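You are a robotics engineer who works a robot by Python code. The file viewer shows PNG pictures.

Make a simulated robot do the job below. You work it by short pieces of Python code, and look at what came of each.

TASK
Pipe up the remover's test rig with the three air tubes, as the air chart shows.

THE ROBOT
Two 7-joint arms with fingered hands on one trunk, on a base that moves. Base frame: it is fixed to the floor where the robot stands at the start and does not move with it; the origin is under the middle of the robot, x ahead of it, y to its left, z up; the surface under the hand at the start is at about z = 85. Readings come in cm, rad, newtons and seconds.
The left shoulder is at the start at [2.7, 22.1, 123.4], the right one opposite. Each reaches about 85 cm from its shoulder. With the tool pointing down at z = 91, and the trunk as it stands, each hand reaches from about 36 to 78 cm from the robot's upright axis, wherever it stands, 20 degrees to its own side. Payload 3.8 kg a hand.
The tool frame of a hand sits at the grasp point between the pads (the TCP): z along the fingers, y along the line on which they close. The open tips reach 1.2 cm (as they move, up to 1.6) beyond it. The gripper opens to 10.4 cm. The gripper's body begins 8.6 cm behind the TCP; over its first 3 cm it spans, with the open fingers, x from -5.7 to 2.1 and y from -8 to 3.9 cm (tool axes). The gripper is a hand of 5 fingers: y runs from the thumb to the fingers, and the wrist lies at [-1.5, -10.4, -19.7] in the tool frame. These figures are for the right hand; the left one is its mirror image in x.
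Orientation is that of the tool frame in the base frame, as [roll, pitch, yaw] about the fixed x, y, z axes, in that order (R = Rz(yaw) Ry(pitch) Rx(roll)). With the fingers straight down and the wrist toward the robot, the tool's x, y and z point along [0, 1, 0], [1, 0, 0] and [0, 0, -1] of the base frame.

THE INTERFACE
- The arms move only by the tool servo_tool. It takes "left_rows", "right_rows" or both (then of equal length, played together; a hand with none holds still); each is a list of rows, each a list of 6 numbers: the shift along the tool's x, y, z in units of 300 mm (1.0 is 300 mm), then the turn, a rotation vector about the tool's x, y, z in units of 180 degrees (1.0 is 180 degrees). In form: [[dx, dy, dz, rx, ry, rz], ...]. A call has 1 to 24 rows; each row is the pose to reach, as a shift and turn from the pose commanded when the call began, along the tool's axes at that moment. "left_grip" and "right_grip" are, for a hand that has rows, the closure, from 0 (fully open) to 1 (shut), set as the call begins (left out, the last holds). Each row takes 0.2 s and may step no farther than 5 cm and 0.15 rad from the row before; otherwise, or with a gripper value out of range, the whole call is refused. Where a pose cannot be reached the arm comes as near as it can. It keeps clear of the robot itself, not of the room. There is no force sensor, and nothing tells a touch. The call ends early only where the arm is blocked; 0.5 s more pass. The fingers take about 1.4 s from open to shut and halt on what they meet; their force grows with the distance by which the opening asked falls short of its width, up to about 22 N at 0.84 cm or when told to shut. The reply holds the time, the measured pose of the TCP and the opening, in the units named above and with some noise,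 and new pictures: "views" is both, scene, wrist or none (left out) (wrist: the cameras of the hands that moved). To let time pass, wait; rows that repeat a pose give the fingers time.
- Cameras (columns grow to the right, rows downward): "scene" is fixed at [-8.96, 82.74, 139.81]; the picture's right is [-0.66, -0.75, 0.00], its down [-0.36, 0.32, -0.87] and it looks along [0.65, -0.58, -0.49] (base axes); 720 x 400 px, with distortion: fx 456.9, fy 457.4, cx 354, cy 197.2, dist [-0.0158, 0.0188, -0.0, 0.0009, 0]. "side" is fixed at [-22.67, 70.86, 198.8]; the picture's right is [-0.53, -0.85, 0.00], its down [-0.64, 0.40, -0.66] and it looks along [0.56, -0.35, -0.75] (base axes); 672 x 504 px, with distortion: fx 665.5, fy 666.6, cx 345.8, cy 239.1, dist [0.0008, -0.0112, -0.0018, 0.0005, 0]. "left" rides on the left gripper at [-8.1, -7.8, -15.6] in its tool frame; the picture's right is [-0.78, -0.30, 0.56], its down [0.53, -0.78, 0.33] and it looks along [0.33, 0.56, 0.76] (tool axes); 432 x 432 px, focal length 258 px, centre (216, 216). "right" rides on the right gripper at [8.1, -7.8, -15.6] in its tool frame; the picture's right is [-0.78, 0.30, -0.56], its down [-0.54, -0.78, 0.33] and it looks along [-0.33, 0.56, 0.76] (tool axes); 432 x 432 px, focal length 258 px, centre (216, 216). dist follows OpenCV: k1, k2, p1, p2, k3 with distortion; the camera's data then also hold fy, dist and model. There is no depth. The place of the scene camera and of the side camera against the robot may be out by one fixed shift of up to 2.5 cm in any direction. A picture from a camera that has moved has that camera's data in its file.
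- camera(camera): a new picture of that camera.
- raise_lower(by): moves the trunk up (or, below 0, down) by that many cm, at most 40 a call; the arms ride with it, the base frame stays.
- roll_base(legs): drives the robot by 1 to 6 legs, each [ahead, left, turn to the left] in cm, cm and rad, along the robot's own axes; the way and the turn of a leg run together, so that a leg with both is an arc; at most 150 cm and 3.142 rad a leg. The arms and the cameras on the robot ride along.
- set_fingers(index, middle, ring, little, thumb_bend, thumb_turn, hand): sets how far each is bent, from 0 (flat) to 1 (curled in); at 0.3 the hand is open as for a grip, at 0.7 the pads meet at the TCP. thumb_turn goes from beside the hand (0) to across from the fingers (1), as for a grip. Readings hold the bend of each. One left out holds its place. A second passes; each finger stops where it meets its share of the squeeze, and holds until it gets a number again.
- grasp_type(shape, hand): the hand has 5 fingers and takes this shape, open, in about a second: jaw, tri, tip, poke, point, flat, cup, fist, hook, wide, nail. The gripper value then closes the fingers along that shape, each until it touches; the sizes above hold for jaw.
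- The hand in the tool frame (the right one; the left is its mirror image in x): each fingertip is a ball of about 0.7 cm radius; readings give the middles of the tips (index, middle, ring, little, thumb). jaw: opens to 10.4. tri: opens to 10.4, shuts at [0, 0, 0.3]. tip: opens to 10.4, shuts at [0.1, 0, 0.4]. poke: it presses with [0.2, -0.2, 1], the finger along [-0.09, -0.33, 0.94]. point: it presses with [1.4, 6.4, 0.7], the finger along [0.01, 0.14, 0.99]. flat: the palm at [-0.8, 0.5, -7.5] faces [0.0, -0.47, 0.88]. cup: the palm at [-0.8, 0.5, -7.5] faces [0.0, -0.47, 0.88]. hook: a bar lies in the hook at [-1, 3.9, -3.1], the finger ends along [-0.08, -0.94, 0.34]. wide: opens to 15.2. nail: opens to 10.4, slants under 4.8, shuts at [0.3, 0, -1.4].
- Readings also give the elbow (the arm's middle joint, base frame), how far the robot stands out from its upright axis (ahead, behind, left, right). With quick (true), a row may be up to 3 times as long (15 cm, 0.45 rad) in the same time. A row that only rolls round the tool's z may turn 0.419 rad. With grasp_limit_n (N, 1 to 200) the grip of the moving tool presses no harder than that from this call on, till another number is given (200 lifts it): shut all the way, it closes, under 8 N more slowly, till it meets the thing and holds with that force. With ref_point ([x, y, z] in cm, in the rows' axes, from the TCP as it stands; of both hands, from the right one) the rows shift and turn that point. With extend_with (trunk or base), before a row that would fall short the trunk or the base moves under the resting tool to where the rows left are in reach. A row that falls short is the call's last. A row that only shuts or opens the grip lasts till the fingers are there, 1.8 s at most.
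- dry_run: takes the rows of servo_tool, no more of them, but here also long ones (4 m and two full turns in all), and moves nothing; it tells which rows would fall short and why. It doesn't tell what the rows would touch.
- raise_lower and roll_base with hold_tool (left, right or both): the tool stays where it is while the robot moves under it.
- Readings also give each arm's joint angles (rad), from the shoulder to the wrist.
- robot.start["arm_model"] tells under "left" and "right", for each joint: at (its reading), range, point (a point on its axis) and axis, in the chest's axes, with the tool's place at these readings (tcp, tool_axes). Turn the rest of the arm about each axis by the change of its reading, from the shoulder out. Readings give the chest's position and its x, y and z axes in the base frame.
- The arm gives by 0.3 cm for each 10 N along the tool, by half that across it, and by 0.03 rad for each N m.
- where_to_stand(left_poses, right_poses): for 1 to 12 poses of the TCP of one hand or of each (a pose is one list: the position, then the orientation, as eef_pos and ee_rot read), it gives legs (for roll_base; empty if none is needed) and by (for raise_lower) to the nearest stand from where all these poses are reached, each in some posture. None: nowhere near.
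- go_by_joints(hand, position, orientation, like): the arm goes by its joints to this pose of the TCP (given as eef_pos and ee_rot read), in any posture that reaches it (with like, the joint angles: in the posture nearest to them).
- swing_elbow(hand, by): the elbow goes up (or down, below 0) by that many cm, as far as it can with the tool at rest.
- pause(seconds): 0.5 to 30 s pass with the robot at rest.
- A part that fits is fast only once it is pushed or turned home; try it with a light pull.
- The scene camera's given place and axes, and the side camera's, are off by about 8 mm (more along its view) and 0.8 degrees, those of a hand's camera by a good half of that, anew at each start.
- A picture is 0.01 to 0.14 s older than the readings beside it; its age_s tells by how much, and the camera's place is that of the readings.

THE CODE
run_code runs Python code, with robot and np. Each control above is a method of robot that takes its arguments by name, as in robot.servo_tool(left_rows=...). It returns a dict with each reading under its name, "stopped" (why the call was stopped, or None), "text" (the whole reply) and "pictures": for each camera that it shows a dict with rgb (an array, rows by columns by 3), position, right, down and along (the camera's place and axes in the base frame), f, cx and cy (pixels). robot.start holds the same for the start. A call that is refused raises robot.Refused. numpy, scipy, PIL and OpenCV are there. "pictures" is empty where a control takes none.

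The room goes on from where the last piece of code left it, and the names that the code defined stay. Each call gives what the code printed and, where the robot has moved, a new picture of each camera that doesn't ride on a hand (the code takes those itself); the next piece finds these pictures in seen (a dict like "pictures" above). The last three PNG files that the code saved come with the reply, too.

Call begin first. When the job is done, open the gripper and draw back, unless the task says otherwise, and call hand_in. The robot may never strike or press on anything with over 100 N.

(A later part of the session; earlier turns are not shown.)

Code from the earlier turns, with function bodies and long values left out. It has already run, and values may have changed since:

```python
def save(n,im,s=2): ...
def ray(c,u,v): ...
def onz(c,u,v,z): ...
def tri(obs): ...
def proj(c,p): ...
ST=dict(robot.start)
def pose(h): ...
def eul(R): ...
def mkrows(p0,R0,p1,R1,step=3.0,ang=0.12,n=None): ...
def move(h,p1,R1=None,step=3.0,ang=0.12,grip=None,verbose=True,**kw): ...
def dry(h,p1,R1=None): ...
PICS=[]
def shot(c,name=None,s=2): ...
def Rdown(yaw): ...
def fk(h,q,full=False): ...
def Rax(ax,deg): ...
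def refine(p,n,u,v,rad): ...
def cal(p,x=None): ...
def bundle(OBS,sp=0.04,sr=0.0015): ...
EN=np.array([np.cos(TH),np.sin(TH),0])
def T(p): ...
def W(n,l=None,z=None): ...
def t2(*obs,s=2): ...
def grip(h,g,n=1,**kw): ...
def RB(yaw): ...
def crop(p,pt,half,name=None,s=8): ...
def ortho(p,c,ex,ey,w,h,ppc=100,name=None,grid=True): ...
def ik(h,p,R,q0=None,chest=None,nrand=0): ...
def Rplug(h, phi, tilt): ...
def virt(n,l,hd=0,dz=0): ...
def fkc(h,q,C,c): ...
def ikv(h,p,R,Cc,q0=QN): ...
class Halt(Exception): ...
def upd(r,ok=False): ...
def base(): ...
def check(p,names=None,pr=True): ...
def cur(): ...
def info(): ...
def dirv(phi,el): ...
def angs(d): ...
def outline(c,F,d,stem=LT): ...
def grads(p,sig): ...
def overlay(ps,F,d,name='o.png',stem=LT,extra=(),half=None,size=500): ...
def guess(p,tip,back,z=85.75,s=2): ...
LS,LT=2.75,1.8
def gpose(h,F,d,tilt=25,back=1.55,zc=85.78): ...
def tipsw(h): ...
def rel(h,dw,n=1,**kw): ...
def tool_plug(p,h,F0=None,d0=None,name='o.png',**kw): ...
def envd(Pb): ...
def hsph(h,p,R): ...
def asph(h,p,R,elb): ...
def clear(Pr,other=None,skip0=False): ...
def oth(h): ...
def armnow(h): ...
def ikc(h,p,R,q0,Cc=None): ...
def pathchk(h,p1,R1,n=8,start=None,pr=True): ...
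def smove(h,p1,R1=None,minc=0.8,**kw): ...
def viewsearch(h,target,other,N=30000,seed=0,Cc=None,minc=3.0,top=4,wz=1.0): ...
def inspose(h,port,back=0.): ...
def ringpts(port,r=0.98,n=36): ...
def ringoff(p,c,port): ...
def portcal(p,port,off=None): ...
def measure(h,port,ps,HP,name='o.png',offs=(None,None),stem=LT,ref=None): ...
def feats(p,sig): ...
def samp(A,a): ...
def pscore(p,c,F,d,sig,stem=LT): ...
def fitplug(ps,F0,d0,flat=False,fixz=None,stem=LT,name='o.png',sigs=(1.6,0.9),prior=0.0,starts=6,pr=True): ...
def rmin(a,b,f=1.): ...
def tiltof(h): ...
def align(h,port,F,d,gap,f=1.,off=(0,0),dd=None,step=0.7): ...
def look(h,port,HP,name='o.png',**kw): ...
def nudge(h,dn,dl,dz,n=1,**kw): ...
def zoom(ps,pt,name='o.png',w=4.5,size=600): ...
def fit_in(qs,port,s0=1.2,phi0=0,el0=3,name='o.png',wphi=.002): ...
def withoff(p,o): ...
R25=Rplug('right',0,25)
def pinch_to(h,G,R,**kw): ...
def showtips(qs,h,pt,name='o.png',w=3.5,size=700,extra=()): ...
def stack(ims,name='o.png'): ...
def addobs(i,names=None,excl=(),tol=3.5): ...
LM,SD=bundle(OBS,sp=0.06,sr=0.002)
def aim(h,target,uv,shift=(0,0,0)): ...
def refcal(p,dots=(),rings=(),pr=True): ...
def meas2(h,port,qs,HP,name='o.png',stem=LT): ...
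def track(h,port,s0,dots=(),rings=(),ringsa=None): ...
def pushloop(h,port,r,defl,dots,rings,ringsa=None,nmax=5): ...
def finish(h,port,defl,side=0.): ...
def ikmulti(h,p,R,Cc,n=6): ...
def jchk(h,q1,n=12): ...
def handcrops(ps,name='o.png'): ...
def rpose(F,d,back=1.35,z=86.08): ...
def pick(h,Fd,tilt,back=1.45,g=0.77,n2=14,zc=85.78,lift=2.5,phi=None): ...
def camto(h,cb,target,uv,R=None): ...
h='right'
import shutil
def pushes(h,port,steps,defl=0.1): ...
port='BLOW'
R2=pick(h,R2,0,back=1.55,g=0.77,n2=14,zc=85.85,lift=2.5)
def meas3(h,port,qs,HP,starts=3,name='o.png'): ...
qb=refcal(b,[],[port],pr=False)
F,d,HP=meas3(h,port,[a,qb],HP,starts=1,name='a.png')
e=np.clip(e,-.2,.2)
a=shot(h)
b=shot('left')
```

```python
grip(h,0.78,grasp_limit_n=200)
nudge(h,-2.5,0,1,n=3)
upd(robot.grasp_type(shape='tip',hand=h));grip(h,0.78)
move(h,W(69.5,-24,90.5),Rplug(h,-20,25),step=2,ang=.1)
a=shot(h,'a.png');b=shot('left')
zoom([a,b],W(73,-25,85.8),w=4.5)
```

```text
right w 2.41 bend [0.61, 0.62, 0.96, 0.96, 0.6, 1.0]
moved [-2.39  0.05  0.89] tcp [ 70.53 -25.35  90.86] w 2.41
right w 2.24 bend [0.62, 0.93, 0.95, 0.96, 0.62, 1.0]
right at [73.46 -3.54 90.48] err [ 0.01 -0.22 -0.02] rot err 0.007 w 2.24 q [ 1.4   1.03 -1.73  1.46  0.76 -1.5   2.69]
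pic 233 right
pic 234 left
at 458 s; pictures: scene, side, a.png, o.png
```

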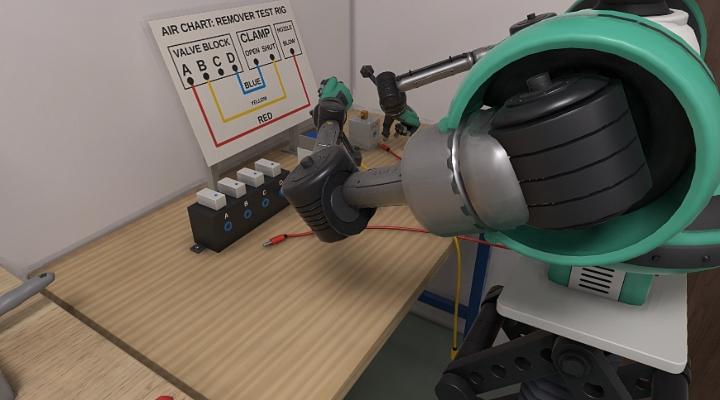

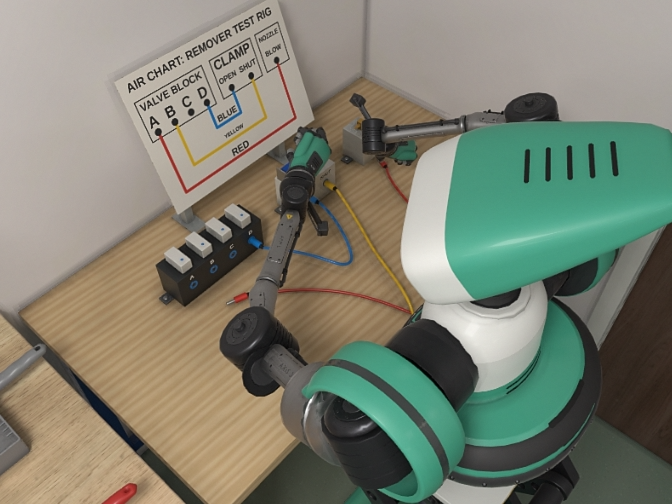

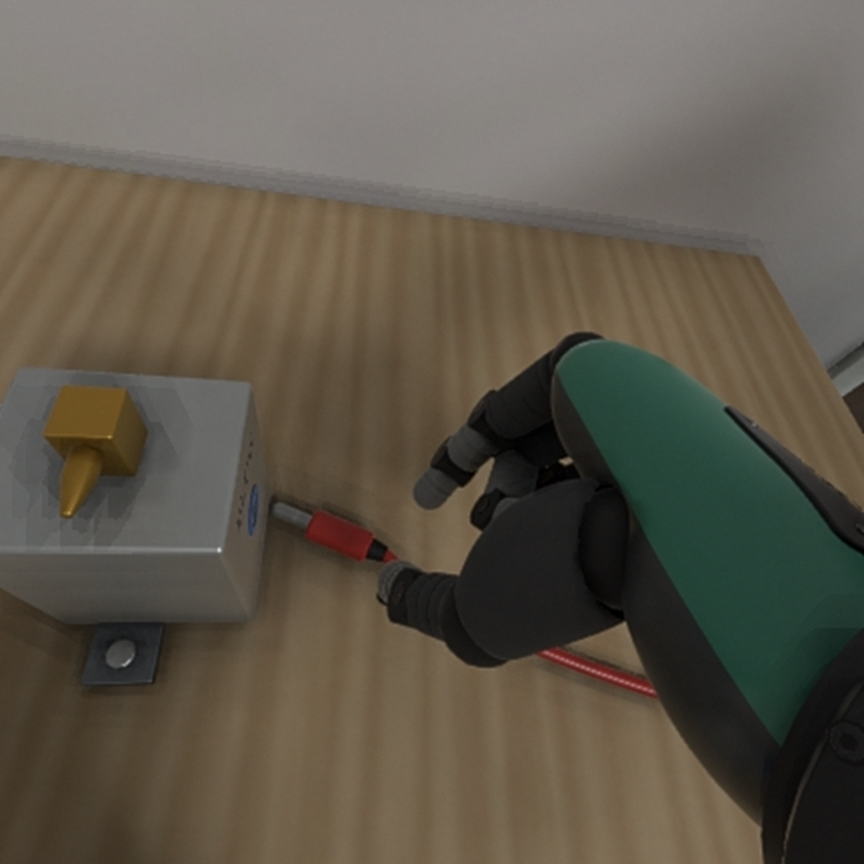

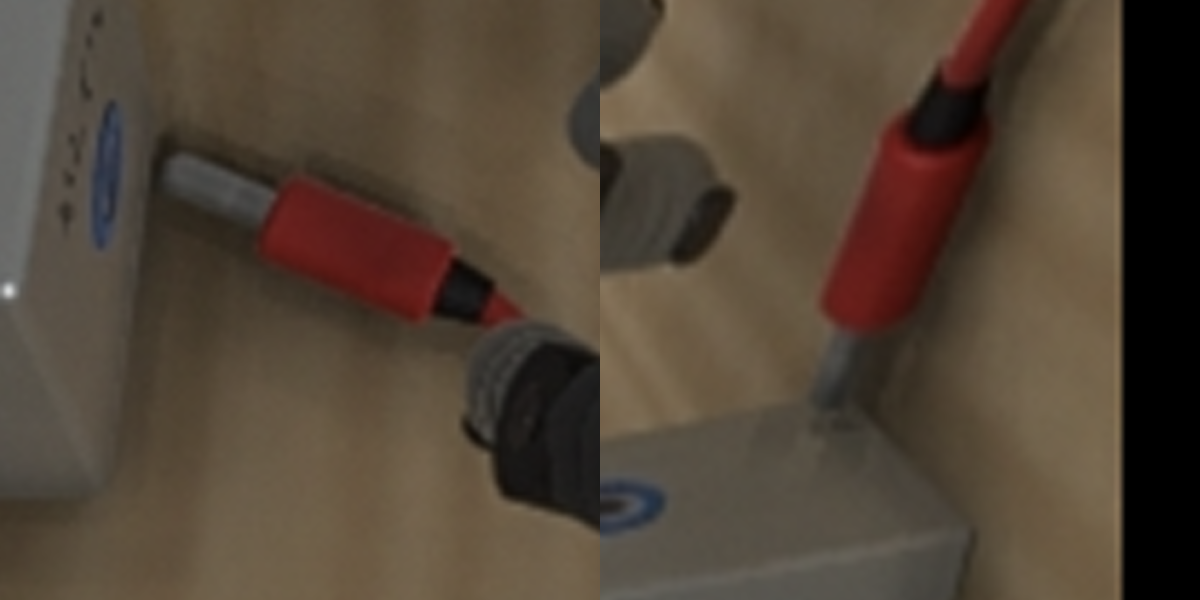

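```python
R2=guess(a,(273,509),(385,553));R2=fitplug([a],*R2,flat=True,fixz=85.8,name='f.png')
print('ring off own',ringoff(a,cal(a),port))
pg,Rg=gpose(h,*R2,tilt=22,back=1.6,zc=85.85)
move(h,pg+[0,0,1.8],Rg,step=1.5);move(h,pg+[0,0,.5],Rg,step=1.0);move(h,pg,Rg,step=.3)
a0=shot(h)
grip(h,1.0,grasp_limit_n=6);grip(h,1.0,n=2)
a1=shot(h)
p,R=pose(h)
move(h,p+W(-4.3,0,0.15),Rplug(h,-8,22),step=1.0)
a2=shot(h)
grip(h,0.76,grasp_limit_n=200)
nudge(h,0,0,2.5,n=2)
upd(robot.grasp_type(shape='tri',hand=h));grip(h,0.77)
p,R=pose(h)
move(h,p+W(-.3,0,0.3),Rplug(h,-12,0),step=1.0)
a=shot(h);b=shot('left');handcrops([a0,a1,a2],'a.png')
d0=dirv(-12,0);G=p.copy();G[2]=85.8
R2=fitplug([a],G+1.6*d0,d0,flat=True,fixz=85.8,name='f.png')
```

```text
plug F [ 73.41 -26.34  85.8 ] phi,el [-23.41   0.  ] score 0.754
ring off own (array([ 0.5 , -1.34]), np.float64(0.09139143492888373))
right at [76.2  -4.22 87.87] err [ 0.04  0.03 -0.08] rot err 0.005 w 2.24 q [ 1.35  0.89 -1.71  1.17  0.83 -1.44  2.6 ]
right at [76.23 -4.24 86.85] err [0.07 0.01 0.2 ] rot err 0.004 w 2.24 q [ 1.35  0.87 -1.74  1.15  0.84 -1.41  2.62]
right at [76.   -4.12 86.33] err [-0.16  0.13  0.18] rot err 0.010 w 2.25 q [ 1.34  0.85 -1.74  1.12  0.84 -1.41  2.63]
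pic 235 right
right w 0.63 bend [0.65, 0.93, 0.95, 0.96, 0.67, 1.0]
right w 0.8 bend [0.66, 0.98, 1.0, 1.0, 0.67, 1.0]
pic 236 right
right at [71.69 -5.4  86.24] err [-0.31 -0.14 -0.23] rot err 0.007 w 0.6 q [ 1.33  1.13 -1.78  1.52  0.69 -1.29  2.57]
pic 237 right
right w 2.88 bend [0.59, 0.94, 0.95, 0.97, 0.58, 1.0]
moved [ 0.01 -0.21  2.52] tcp [ 67.38 -25.58  88.71] w 2.66
right w 2.31 bend [0.62, 0.62, 0.96, 0.97, 0.61, 1.0]
right at [71.63 -5.58 88.92] err [ 0.15 -0.   -0.24] rot err 0.007 w 2.44 q [ 1.43  0.94 -1.74  1.19  1.02 -1.55  2.14]
pic 238 right
pic 239 left
plug F [ 69.29 -26.06  85.8 ] phi,el [-24.1   0. ] score 0.748
at 471 s; pictures: scene, side, a.png, f.png
```

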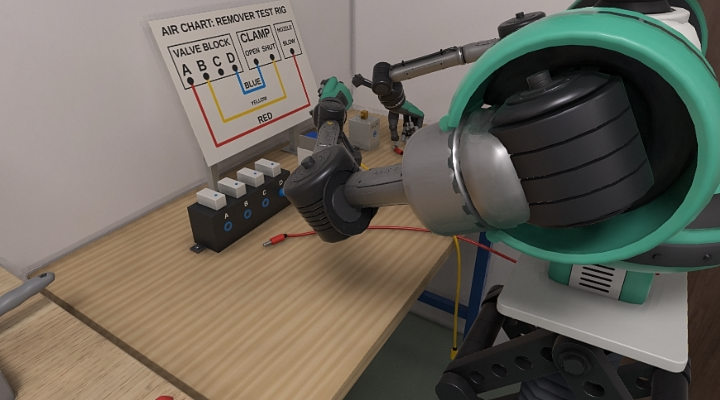

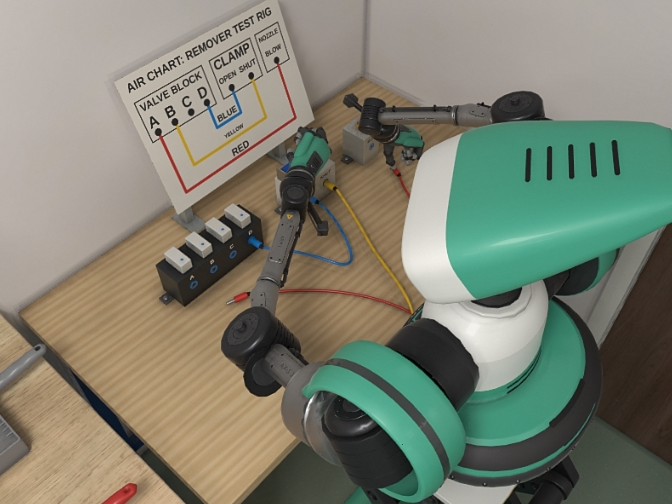

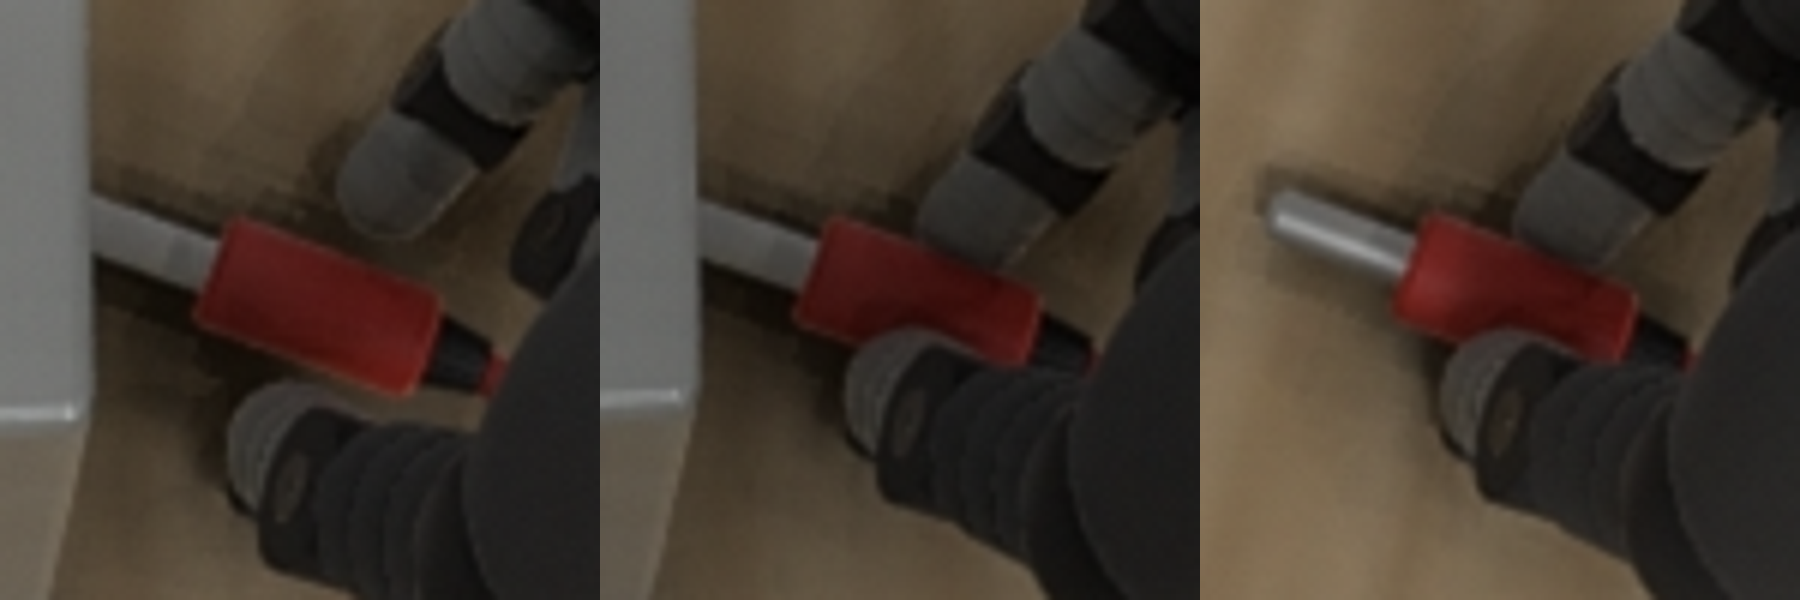

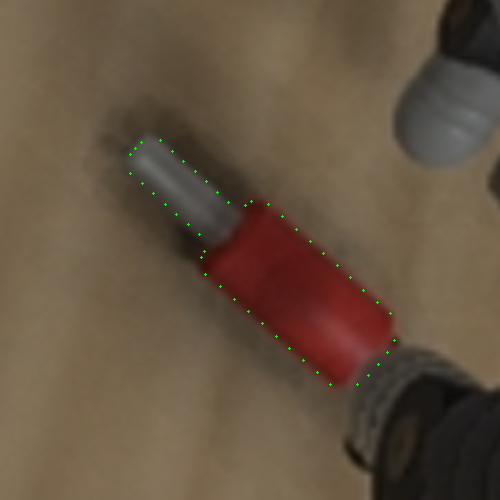

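```python
def pick2(h,Fd,tilt=0,back=1.55,zt=86.15,n1=6,n2=14,refit=True):
    pg,Rg=gpose(h,*Fd,tilt=tilt,back=back,zc=zt-.32)
    if refit:
        smove(h,pg+[0,0,2.2],Rg,step=2,ang=.1,minc=.3)
        a=shot(h);Fd=fitplug([a],*Fd,flat=True,fixz=85.8,name='f.png',starts=3);pg,Rg=gpose(h,*Fd,tilt=tilt,back=back,zc=zt-.32)
    move(h,pg+[0,0,.5],Rg,step=1.0,verbose=False);move(h,pg,Rg,step=.3)
    for i in range(2):
        if pose(h)[0][2]>zt+.03:nudge(h,0,0,-.14,n=2)
    a0=shot(h)
    grip(h,1.0,grasp_limit_n=n1);grip(h,1.0,n=2)
    grip(h,1.0,n=2,grasp_limit_n=n2);a1=shot(h);t=np.array(ST[h+'_fingertips']);print(t[[0,1,4]].tolist(),'sep %.2f'%((t[0,1]+t[1,1])/2-t[4,1]),T(pose(h)[0]))
    handcrops([a0,a1],'a.png');return Fd
R2=pick2(h,R2)
nudge(h,0,0,1.5,n=2)
t=np.array(ST[h+'_fingertips']);print('sep %.2f'%((t[0,1]+t[1,1])/2-t[4,1]))
move(h,W(71.3,-25.3,90.05),Rplug(h,0,-1),step=1.2,ang=.1)
a=shot(h);b=shot('left')
t=np.array(ST[h+'_fingertips']);print('sep %.2f'%((t[0,1]+t[1,1])/2-t[4,1]))
qb=refcal(b,[],[port],pr=False)
F,d,HP=meas3(h,port,[a,qb],(np.array([1.5,-.1,.35]),np.array([1.,0.0,0.0])),starts=3)
```

```text
path right clear 2.1 table:0 @7 ik 0.00 q [ 1.4   0.81 -1.71  0.97  1.09 -1.62  2.23] elbow [ 39.74 -17.31 118.91]
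right at [72.17 -4.99 88.41] err [-0.13  0.16  0.06] rot err 0.007 w 2.44 q [ 1.39  0.82 -1.7   0.97  1.08 -1.62  2.23]
   tcp [ 67.8  -25.23  88.41] elbow [ 39.63 -17.36 118.76]
pic 240 right
plug F [ 69.12 -26.22  85.8 ] phi,el [-23.37   0.  ] score 0.762
right at [72.1  -5.51 86.32] err [-0.08 -0.14  0.17] rot err 0.007 w 2.44 q [ 1.35  0.8  -1.7   0.94  1.06 -1.57  2.24]
moved [ 0.01  0.05 -0.03] tcp [ 67.6  -25.67  86.29] w 2.48
moved [ 0.12 -0.01 -0.15] tcp [ 67.72 -25.67  86.14] w 2.48
pic 241 right
right w 0.77 bend [0.68, 0.67, 0.97, 0.97, 0.68, 1.0]
right w 0.54 bend [0.67, 0.67, 1.0, 1.0, 0.69, 1.0]
right w 0.66 bend [0.68, 0.68, 1.0, 1.0, 0.68, 1.0]
pic 242 right
[[0.9, 0.97, 0.38], [-0.91, 1.0, 0.3], [-0.11, -1.27, 0.24]] sep 2.25 [ 67.77 -25.46  86.23]
moved [-0.1  -0.03  1.19] tcp [ 67.67 -25.49  87.42] w 0.7
sep 2.27
right at [75.66 -4.22 90.03] err [ 0.11 -0.16 -0.02] rot err 0.006 w 0.7 q [ 1.46  0.86 -1.75  1.05  1.   -1.45  1.91]
pic 243 right
pic 244 left
sep 2.29
plug F [ 72.71 -25.29  89.55] phi,el [ 1.98 -0.17] score 0.470
tip-port [-0.95 -0.06 -0.1 ] in tool [ 1.35 -0.2   0.46] [ 1.   -0.04 -0.02]
at 480 s; pictures: scene, side, f.png, a.png, o.png
```

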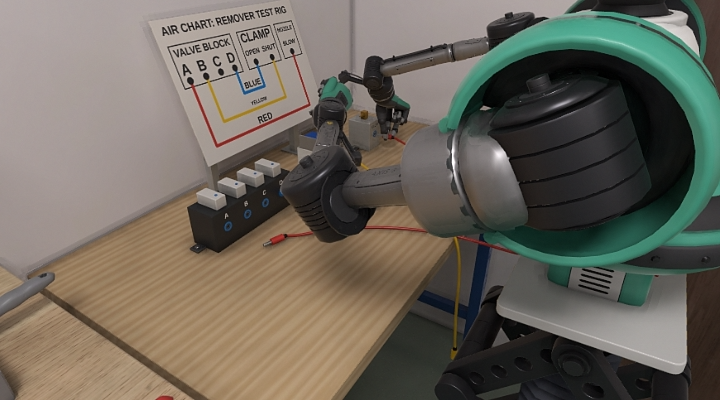

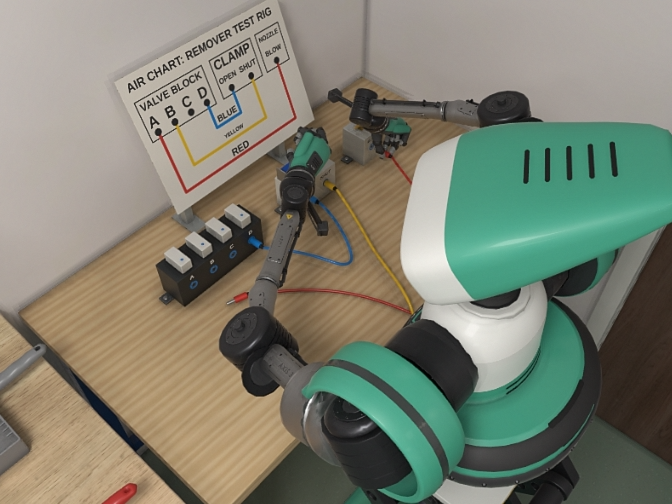

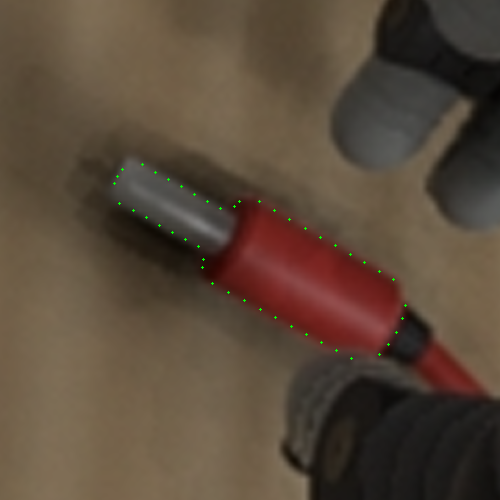

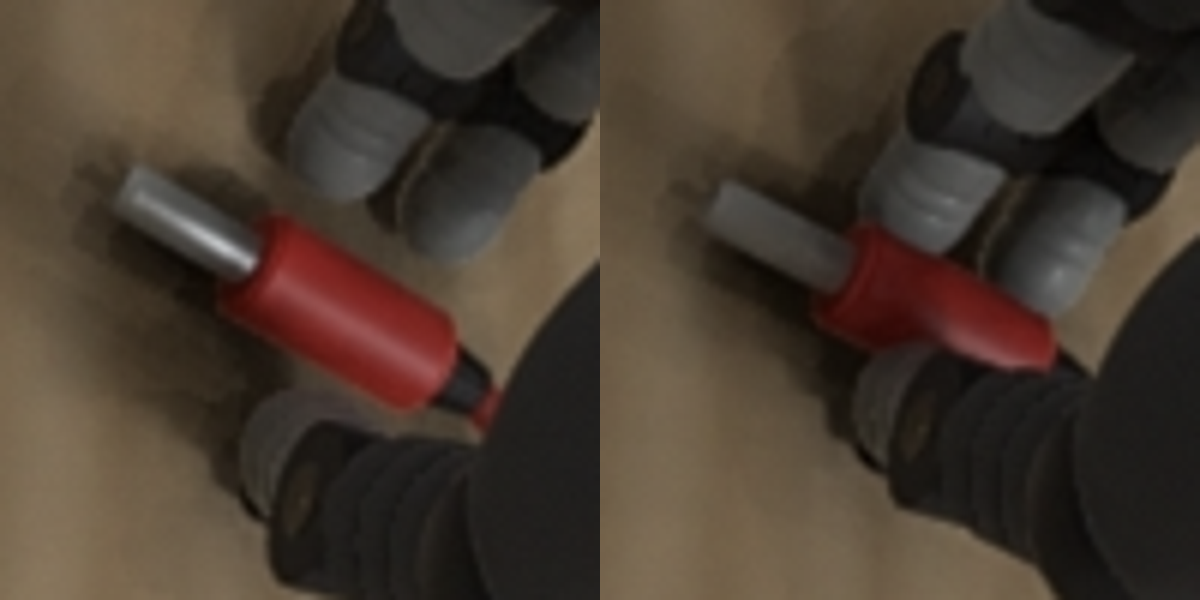

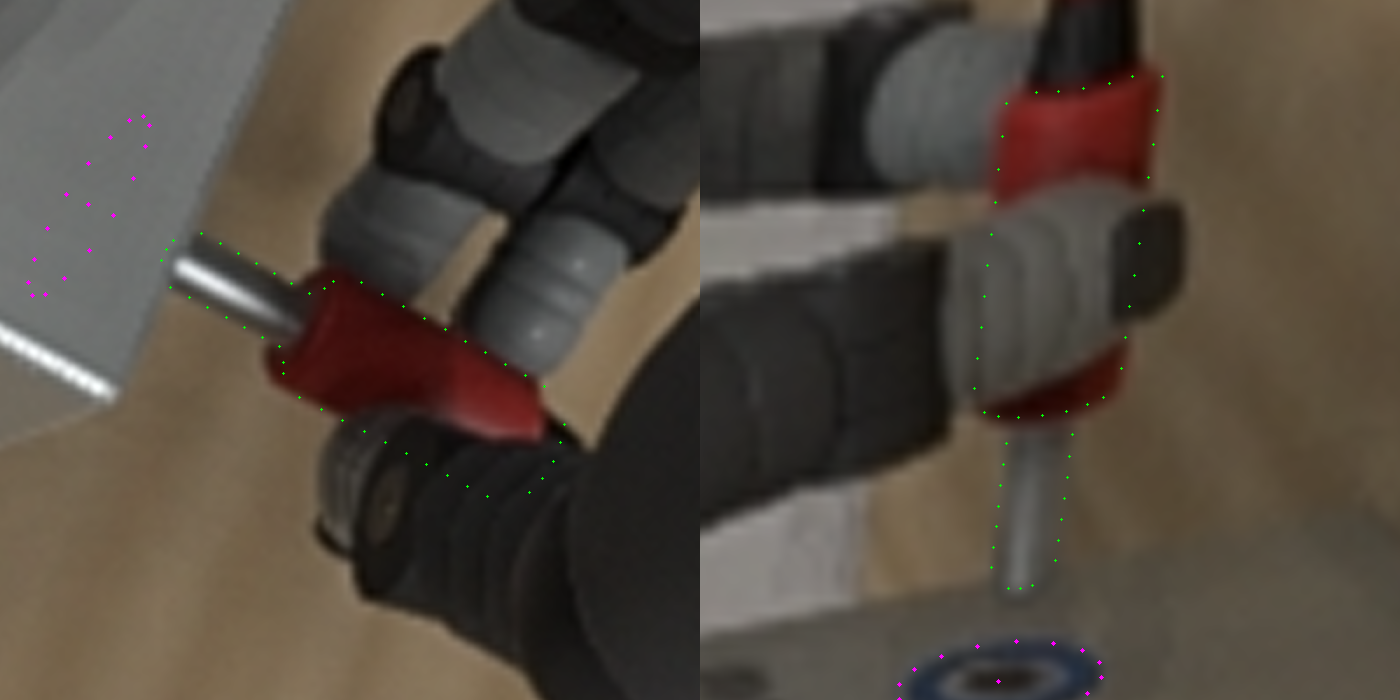

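```python
def rowsw(h,pts,**kw):
    p,R=pose(h);a=T(p)
    upd(robot.servo_tool(**{h+'_rows':[list(np.r_[R.T@W(*q)/30,0,0,0]) for q in pts]},**kw));print('moved',T(pose(h)[0])-a,'w',ST[h+'_grip_width'])
rowsw(h,[(.35,.08,.12),(.65,.08,.12),(.9,.08,.12),(1.15,.1,.12),(1.45,.13,.12),(1.8,.17,.12)])
a=shot(h);b=shot('left')
zoom([a,b],LM[port]-1.5*EN,w=3.2,size=700)
```

```text
moved [1.62 0.09 0.19] w 0.66
pic 245 right
pic 246 left
at 482 s; pictures: scene, side, o.png
```

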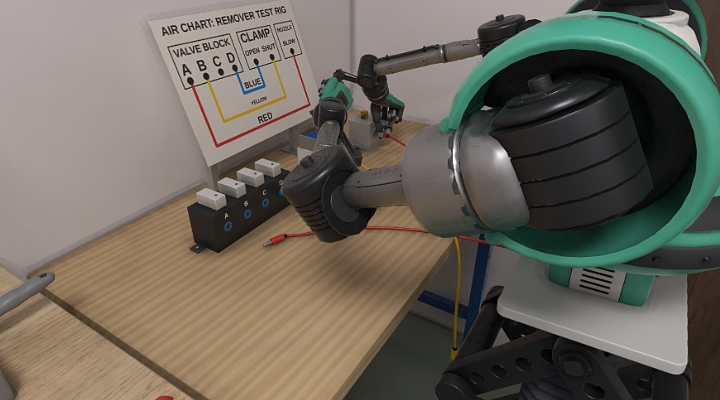

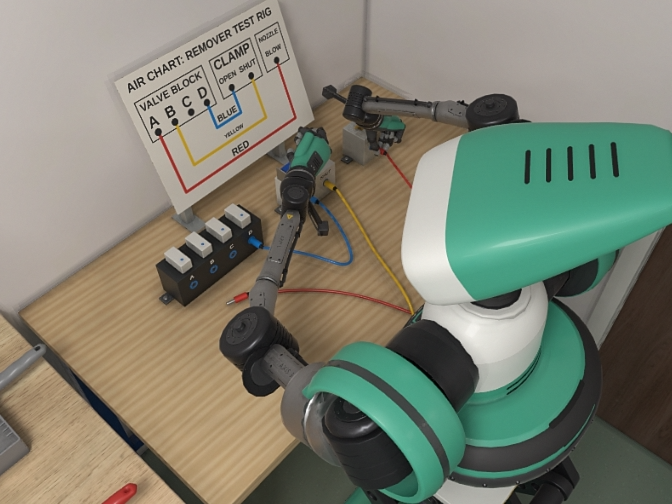

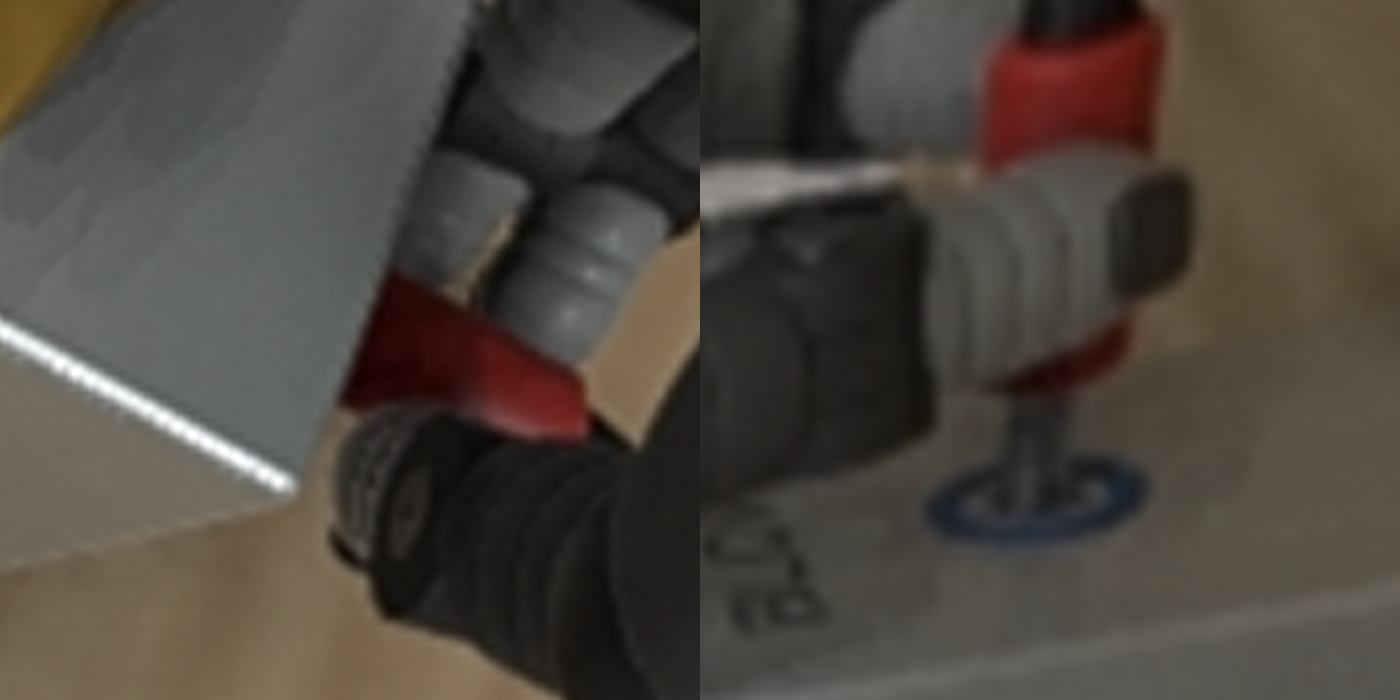

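```python
rowsw(h,[(.15,.03,-.03),(.3,.06,-.06)])
b0=shot('left')
def regrasp_prep(h,port,dots=(),rings=None,ringsa=None):
    grip(h,0.78,grasp_limit_n=200)
    nudge(h,-0.8,0,2.8,n=3)
    move(h,LM[port]+W(-4.3,0,3.2),R25,step=1.5,ang=.1)
    upd(robot.grasp_type(shape='tip',hand=h));grip(h,0.78)
    r=track(h,port,1.1,dots,rings or [port],ringsa);stack([r[3]]);return r
r=regrasp_prep(h,port,(),[port],[port])
```

```text
moved [ 0.29  0.18 -0.17] w 0.67
pic 247 left
right w 2.47 bend [0.61, 0.61, 0.97, 0.98, 0.6, 1.0]
moved [-0.81  0.18  2.75] tcp [ 72.61 -25.07  92.85] w 2.47
right at [75.45 -3.96 92.84] err [ 0.08  0.01 -0.  ] rot err 0.008 w 2.46 q [ 1.44  1.18 -1.74  1.55  0.7  -1.24  2.38]
right w 2.19 bend [0.61, 0.93, 0.95, 0.96, 0.62, 1.0]
pic 248 right
pic 249 left
gap 0.77 phi -1.9 el 2.1 dz -0.01 dl 0.03 score 1.39
at 489 s; pictures: scene, side, o.png
```

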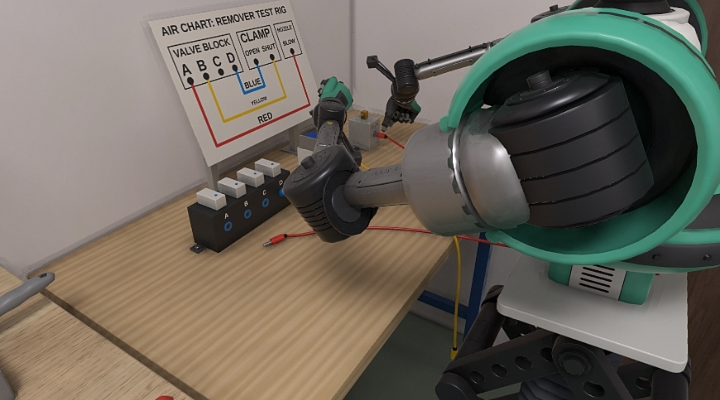

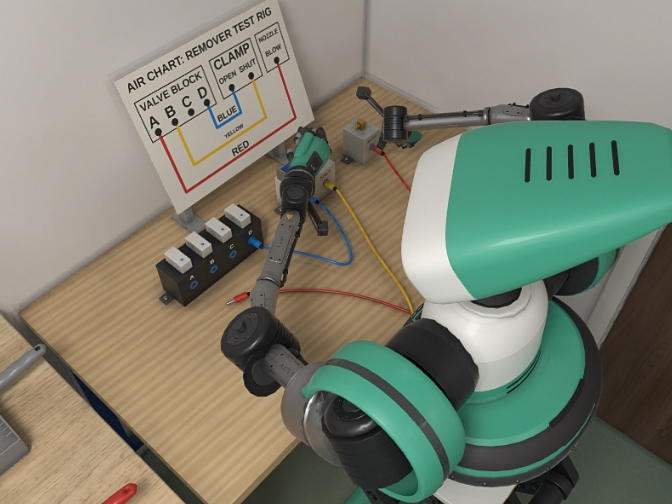

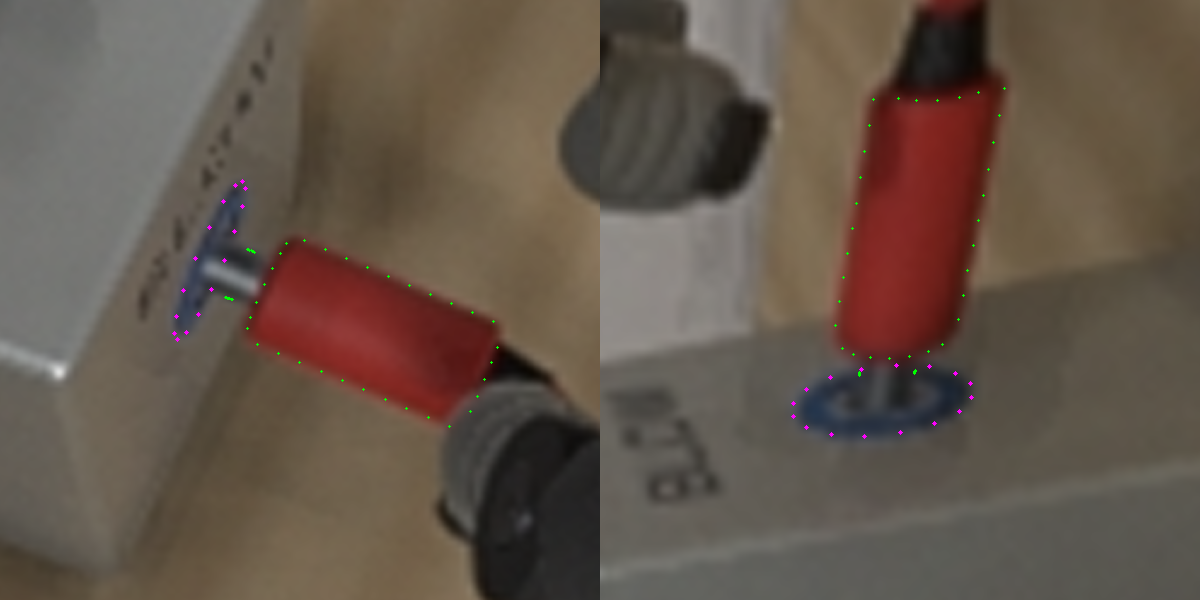

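```python
G=LM[port]+W(-2.55,0.0,-0.25)
pinch_to(h,G+[0,0,1.5],R25,step=1.0);pinch_to(h,G,R25,step=.5)
grip(h,1.0,grasp_limit_n=200)
defl=pushes(h,port,[(.35,.0,.1),(.4,.05,0),(.35,.05,0)],0.)
```

```text
right at [77.01 -3.82 91.11] err [ 0.1  -0.17 -0.06] rot err 0.005 w 2.16 q [ 1.4   1.11 -1.74  1.45  0.69 -1.21  2.4 ]
right at [76.84 -3.61 89.85] err [-0.07  0.04  0.18] rot err 0.005 w 2.16 q [ 1.38  1.09 -1.74  1.43  0.68 -1.19  2.42]
right w 0.7 bend [0.67, 0.96, 0.98, 0.99, 0.67, 1.0]
moved [ 0.13 -0.13  0.05] tcp [ 72.81 -25.37  89.89] w 0.67
   defl 0.22
pic 250 right
pic 251 left
moved [0.24 0.06 0.06] tcp [ 73.04 -25.31  89.95] w 0.67
   defl 0.39
pic 252 right
pic 253 left
moved [ 0.09 -0.06 -0.1 ] tcp [ 73.13 -25.37  89.85] w 0.66
   defl 0.65
pic 254 right
pic 255 left
at 495 s; pictures: scene, side, o.png
```

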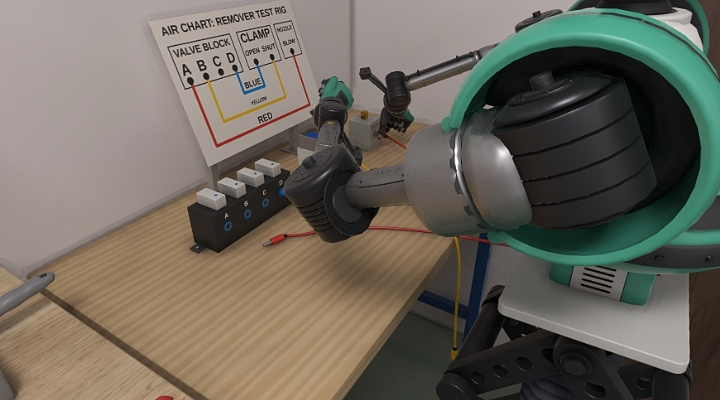

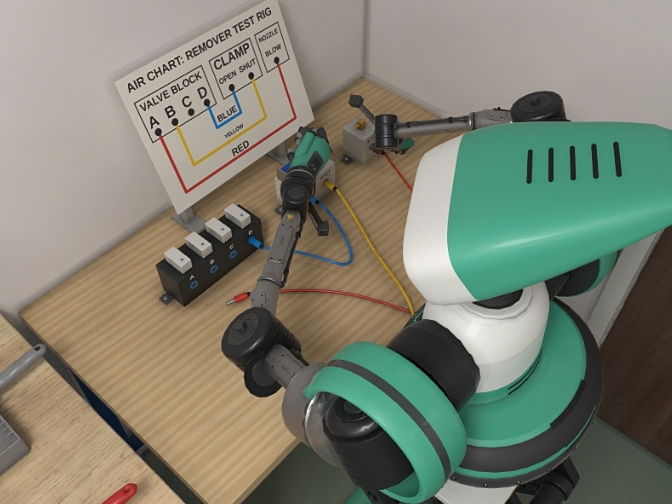

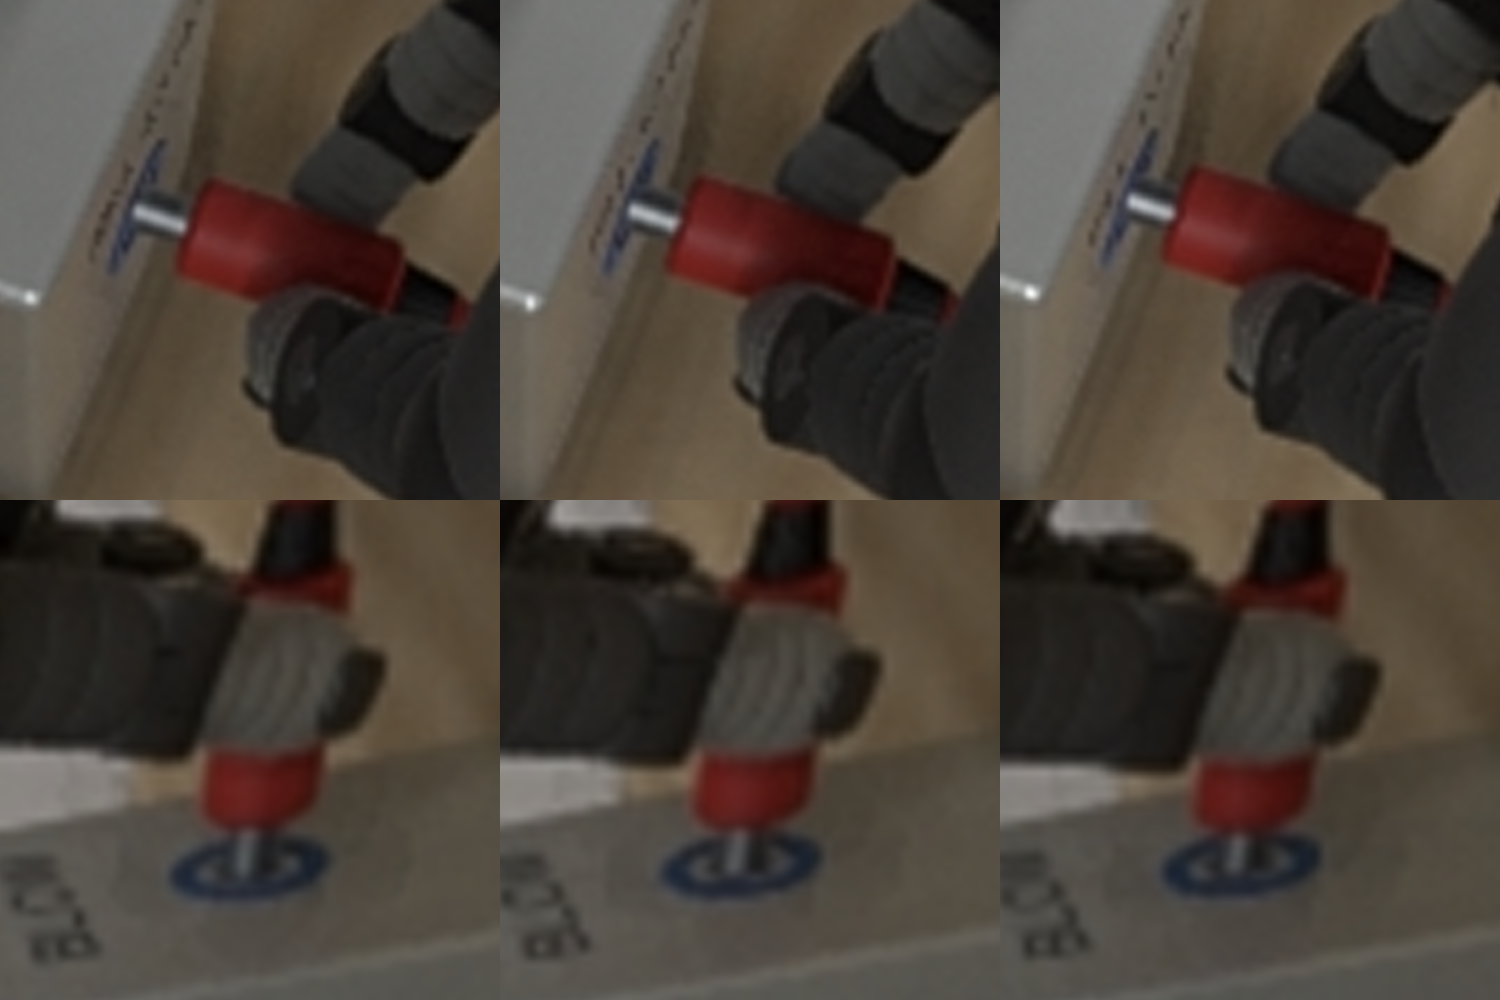

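```python
qa=refcal(PICS[254],(),[port],pr=False);qb=refcal(PICS[255],[],[port],pr=False)
r=fit_in([qa,qb],port,.65,0,-1,name='o.png',wphi=0)
```

```text
gap 0.60 phi 8.0 el 4.1 dz -0.00 dl -0.14 score 0.77
at 495 s; pictures: o.png
```

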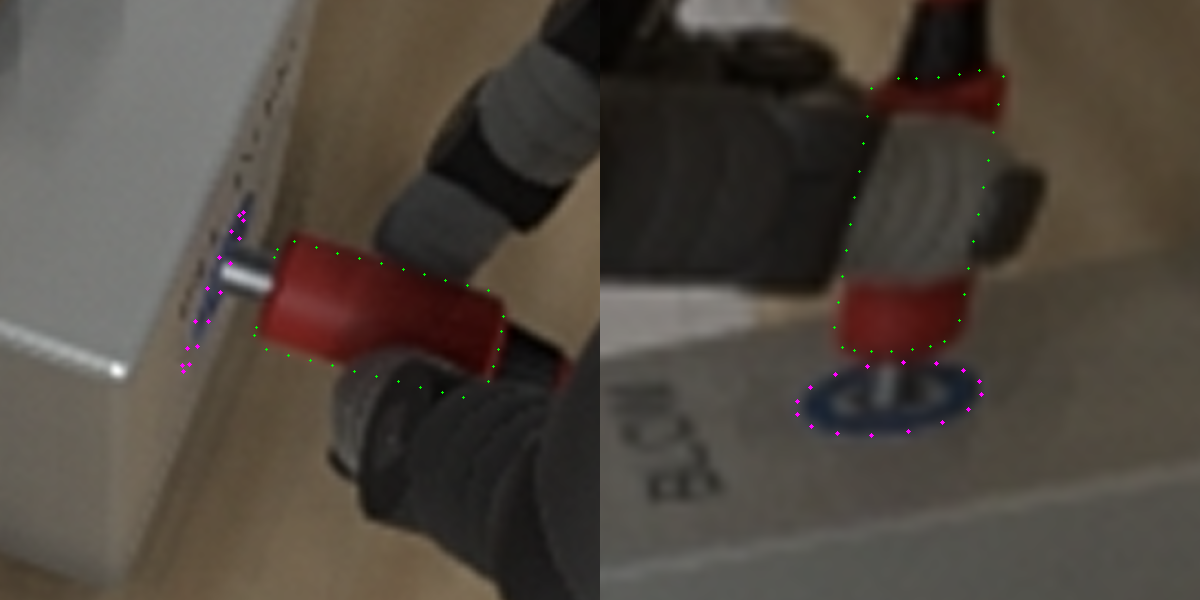

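```python
defl=pushes(h,port,[(.1,.22,-.03),(.3,.05,0)],defl)
```

```text
moved [0.01 0.12 0.05] tcp [ 73.14 -25.25  89.9 ] w 0.65
   defl 0.73
pic 256 right
pic 257 left
moved [ 0.1  -0.02 -0.02] tcp [ 73.24 -25.27  89.88] w 0.66
   defl 0.94
pic 258 right
pic 259 left
at 497 s; pictures: scene, side, o.png
```

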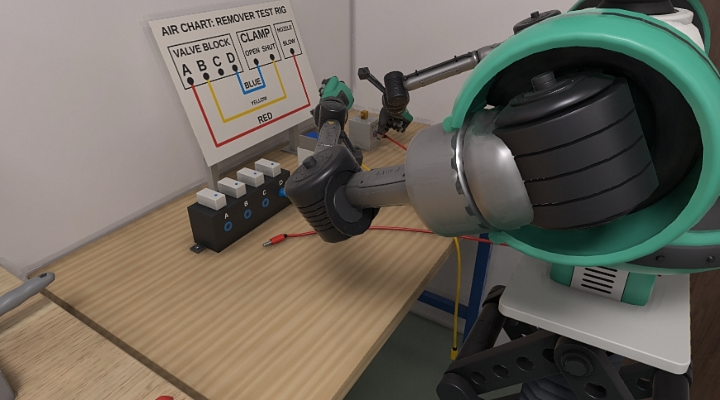

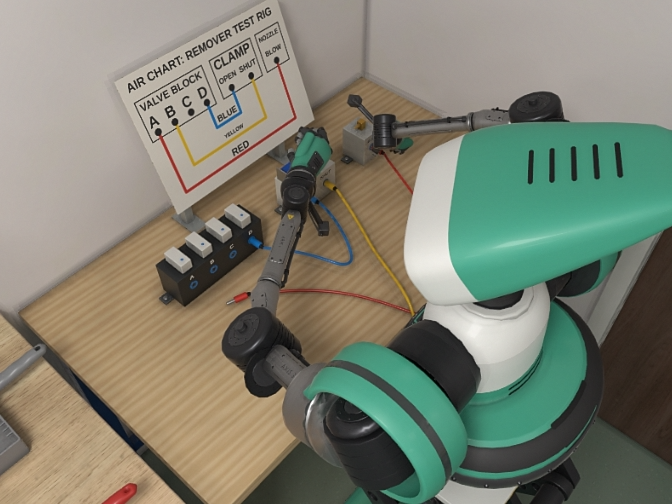

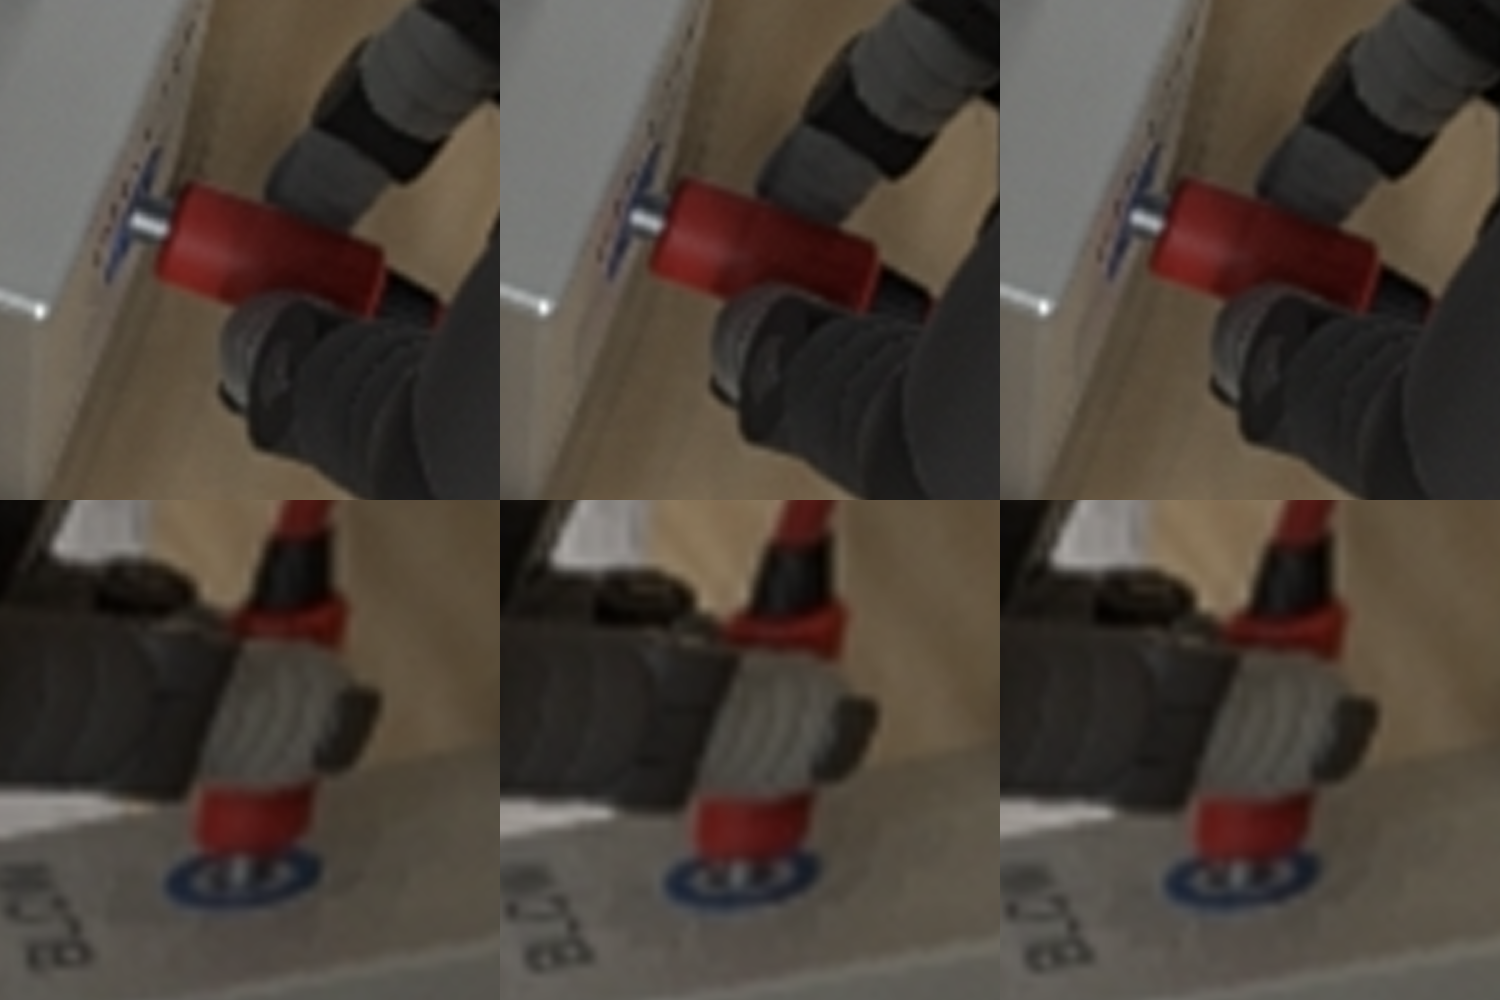

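```python
defl=pushes(h,port,[(.25,.12,0)],defl)
```

```text
moved [0.43 0.12 0.03] tcp [ 73.67 -25.15  89.91] w 0.67
   defl 0.75
pic 260 right
pic 261 left
at 498 s; pictures: scene, side, o.png
```

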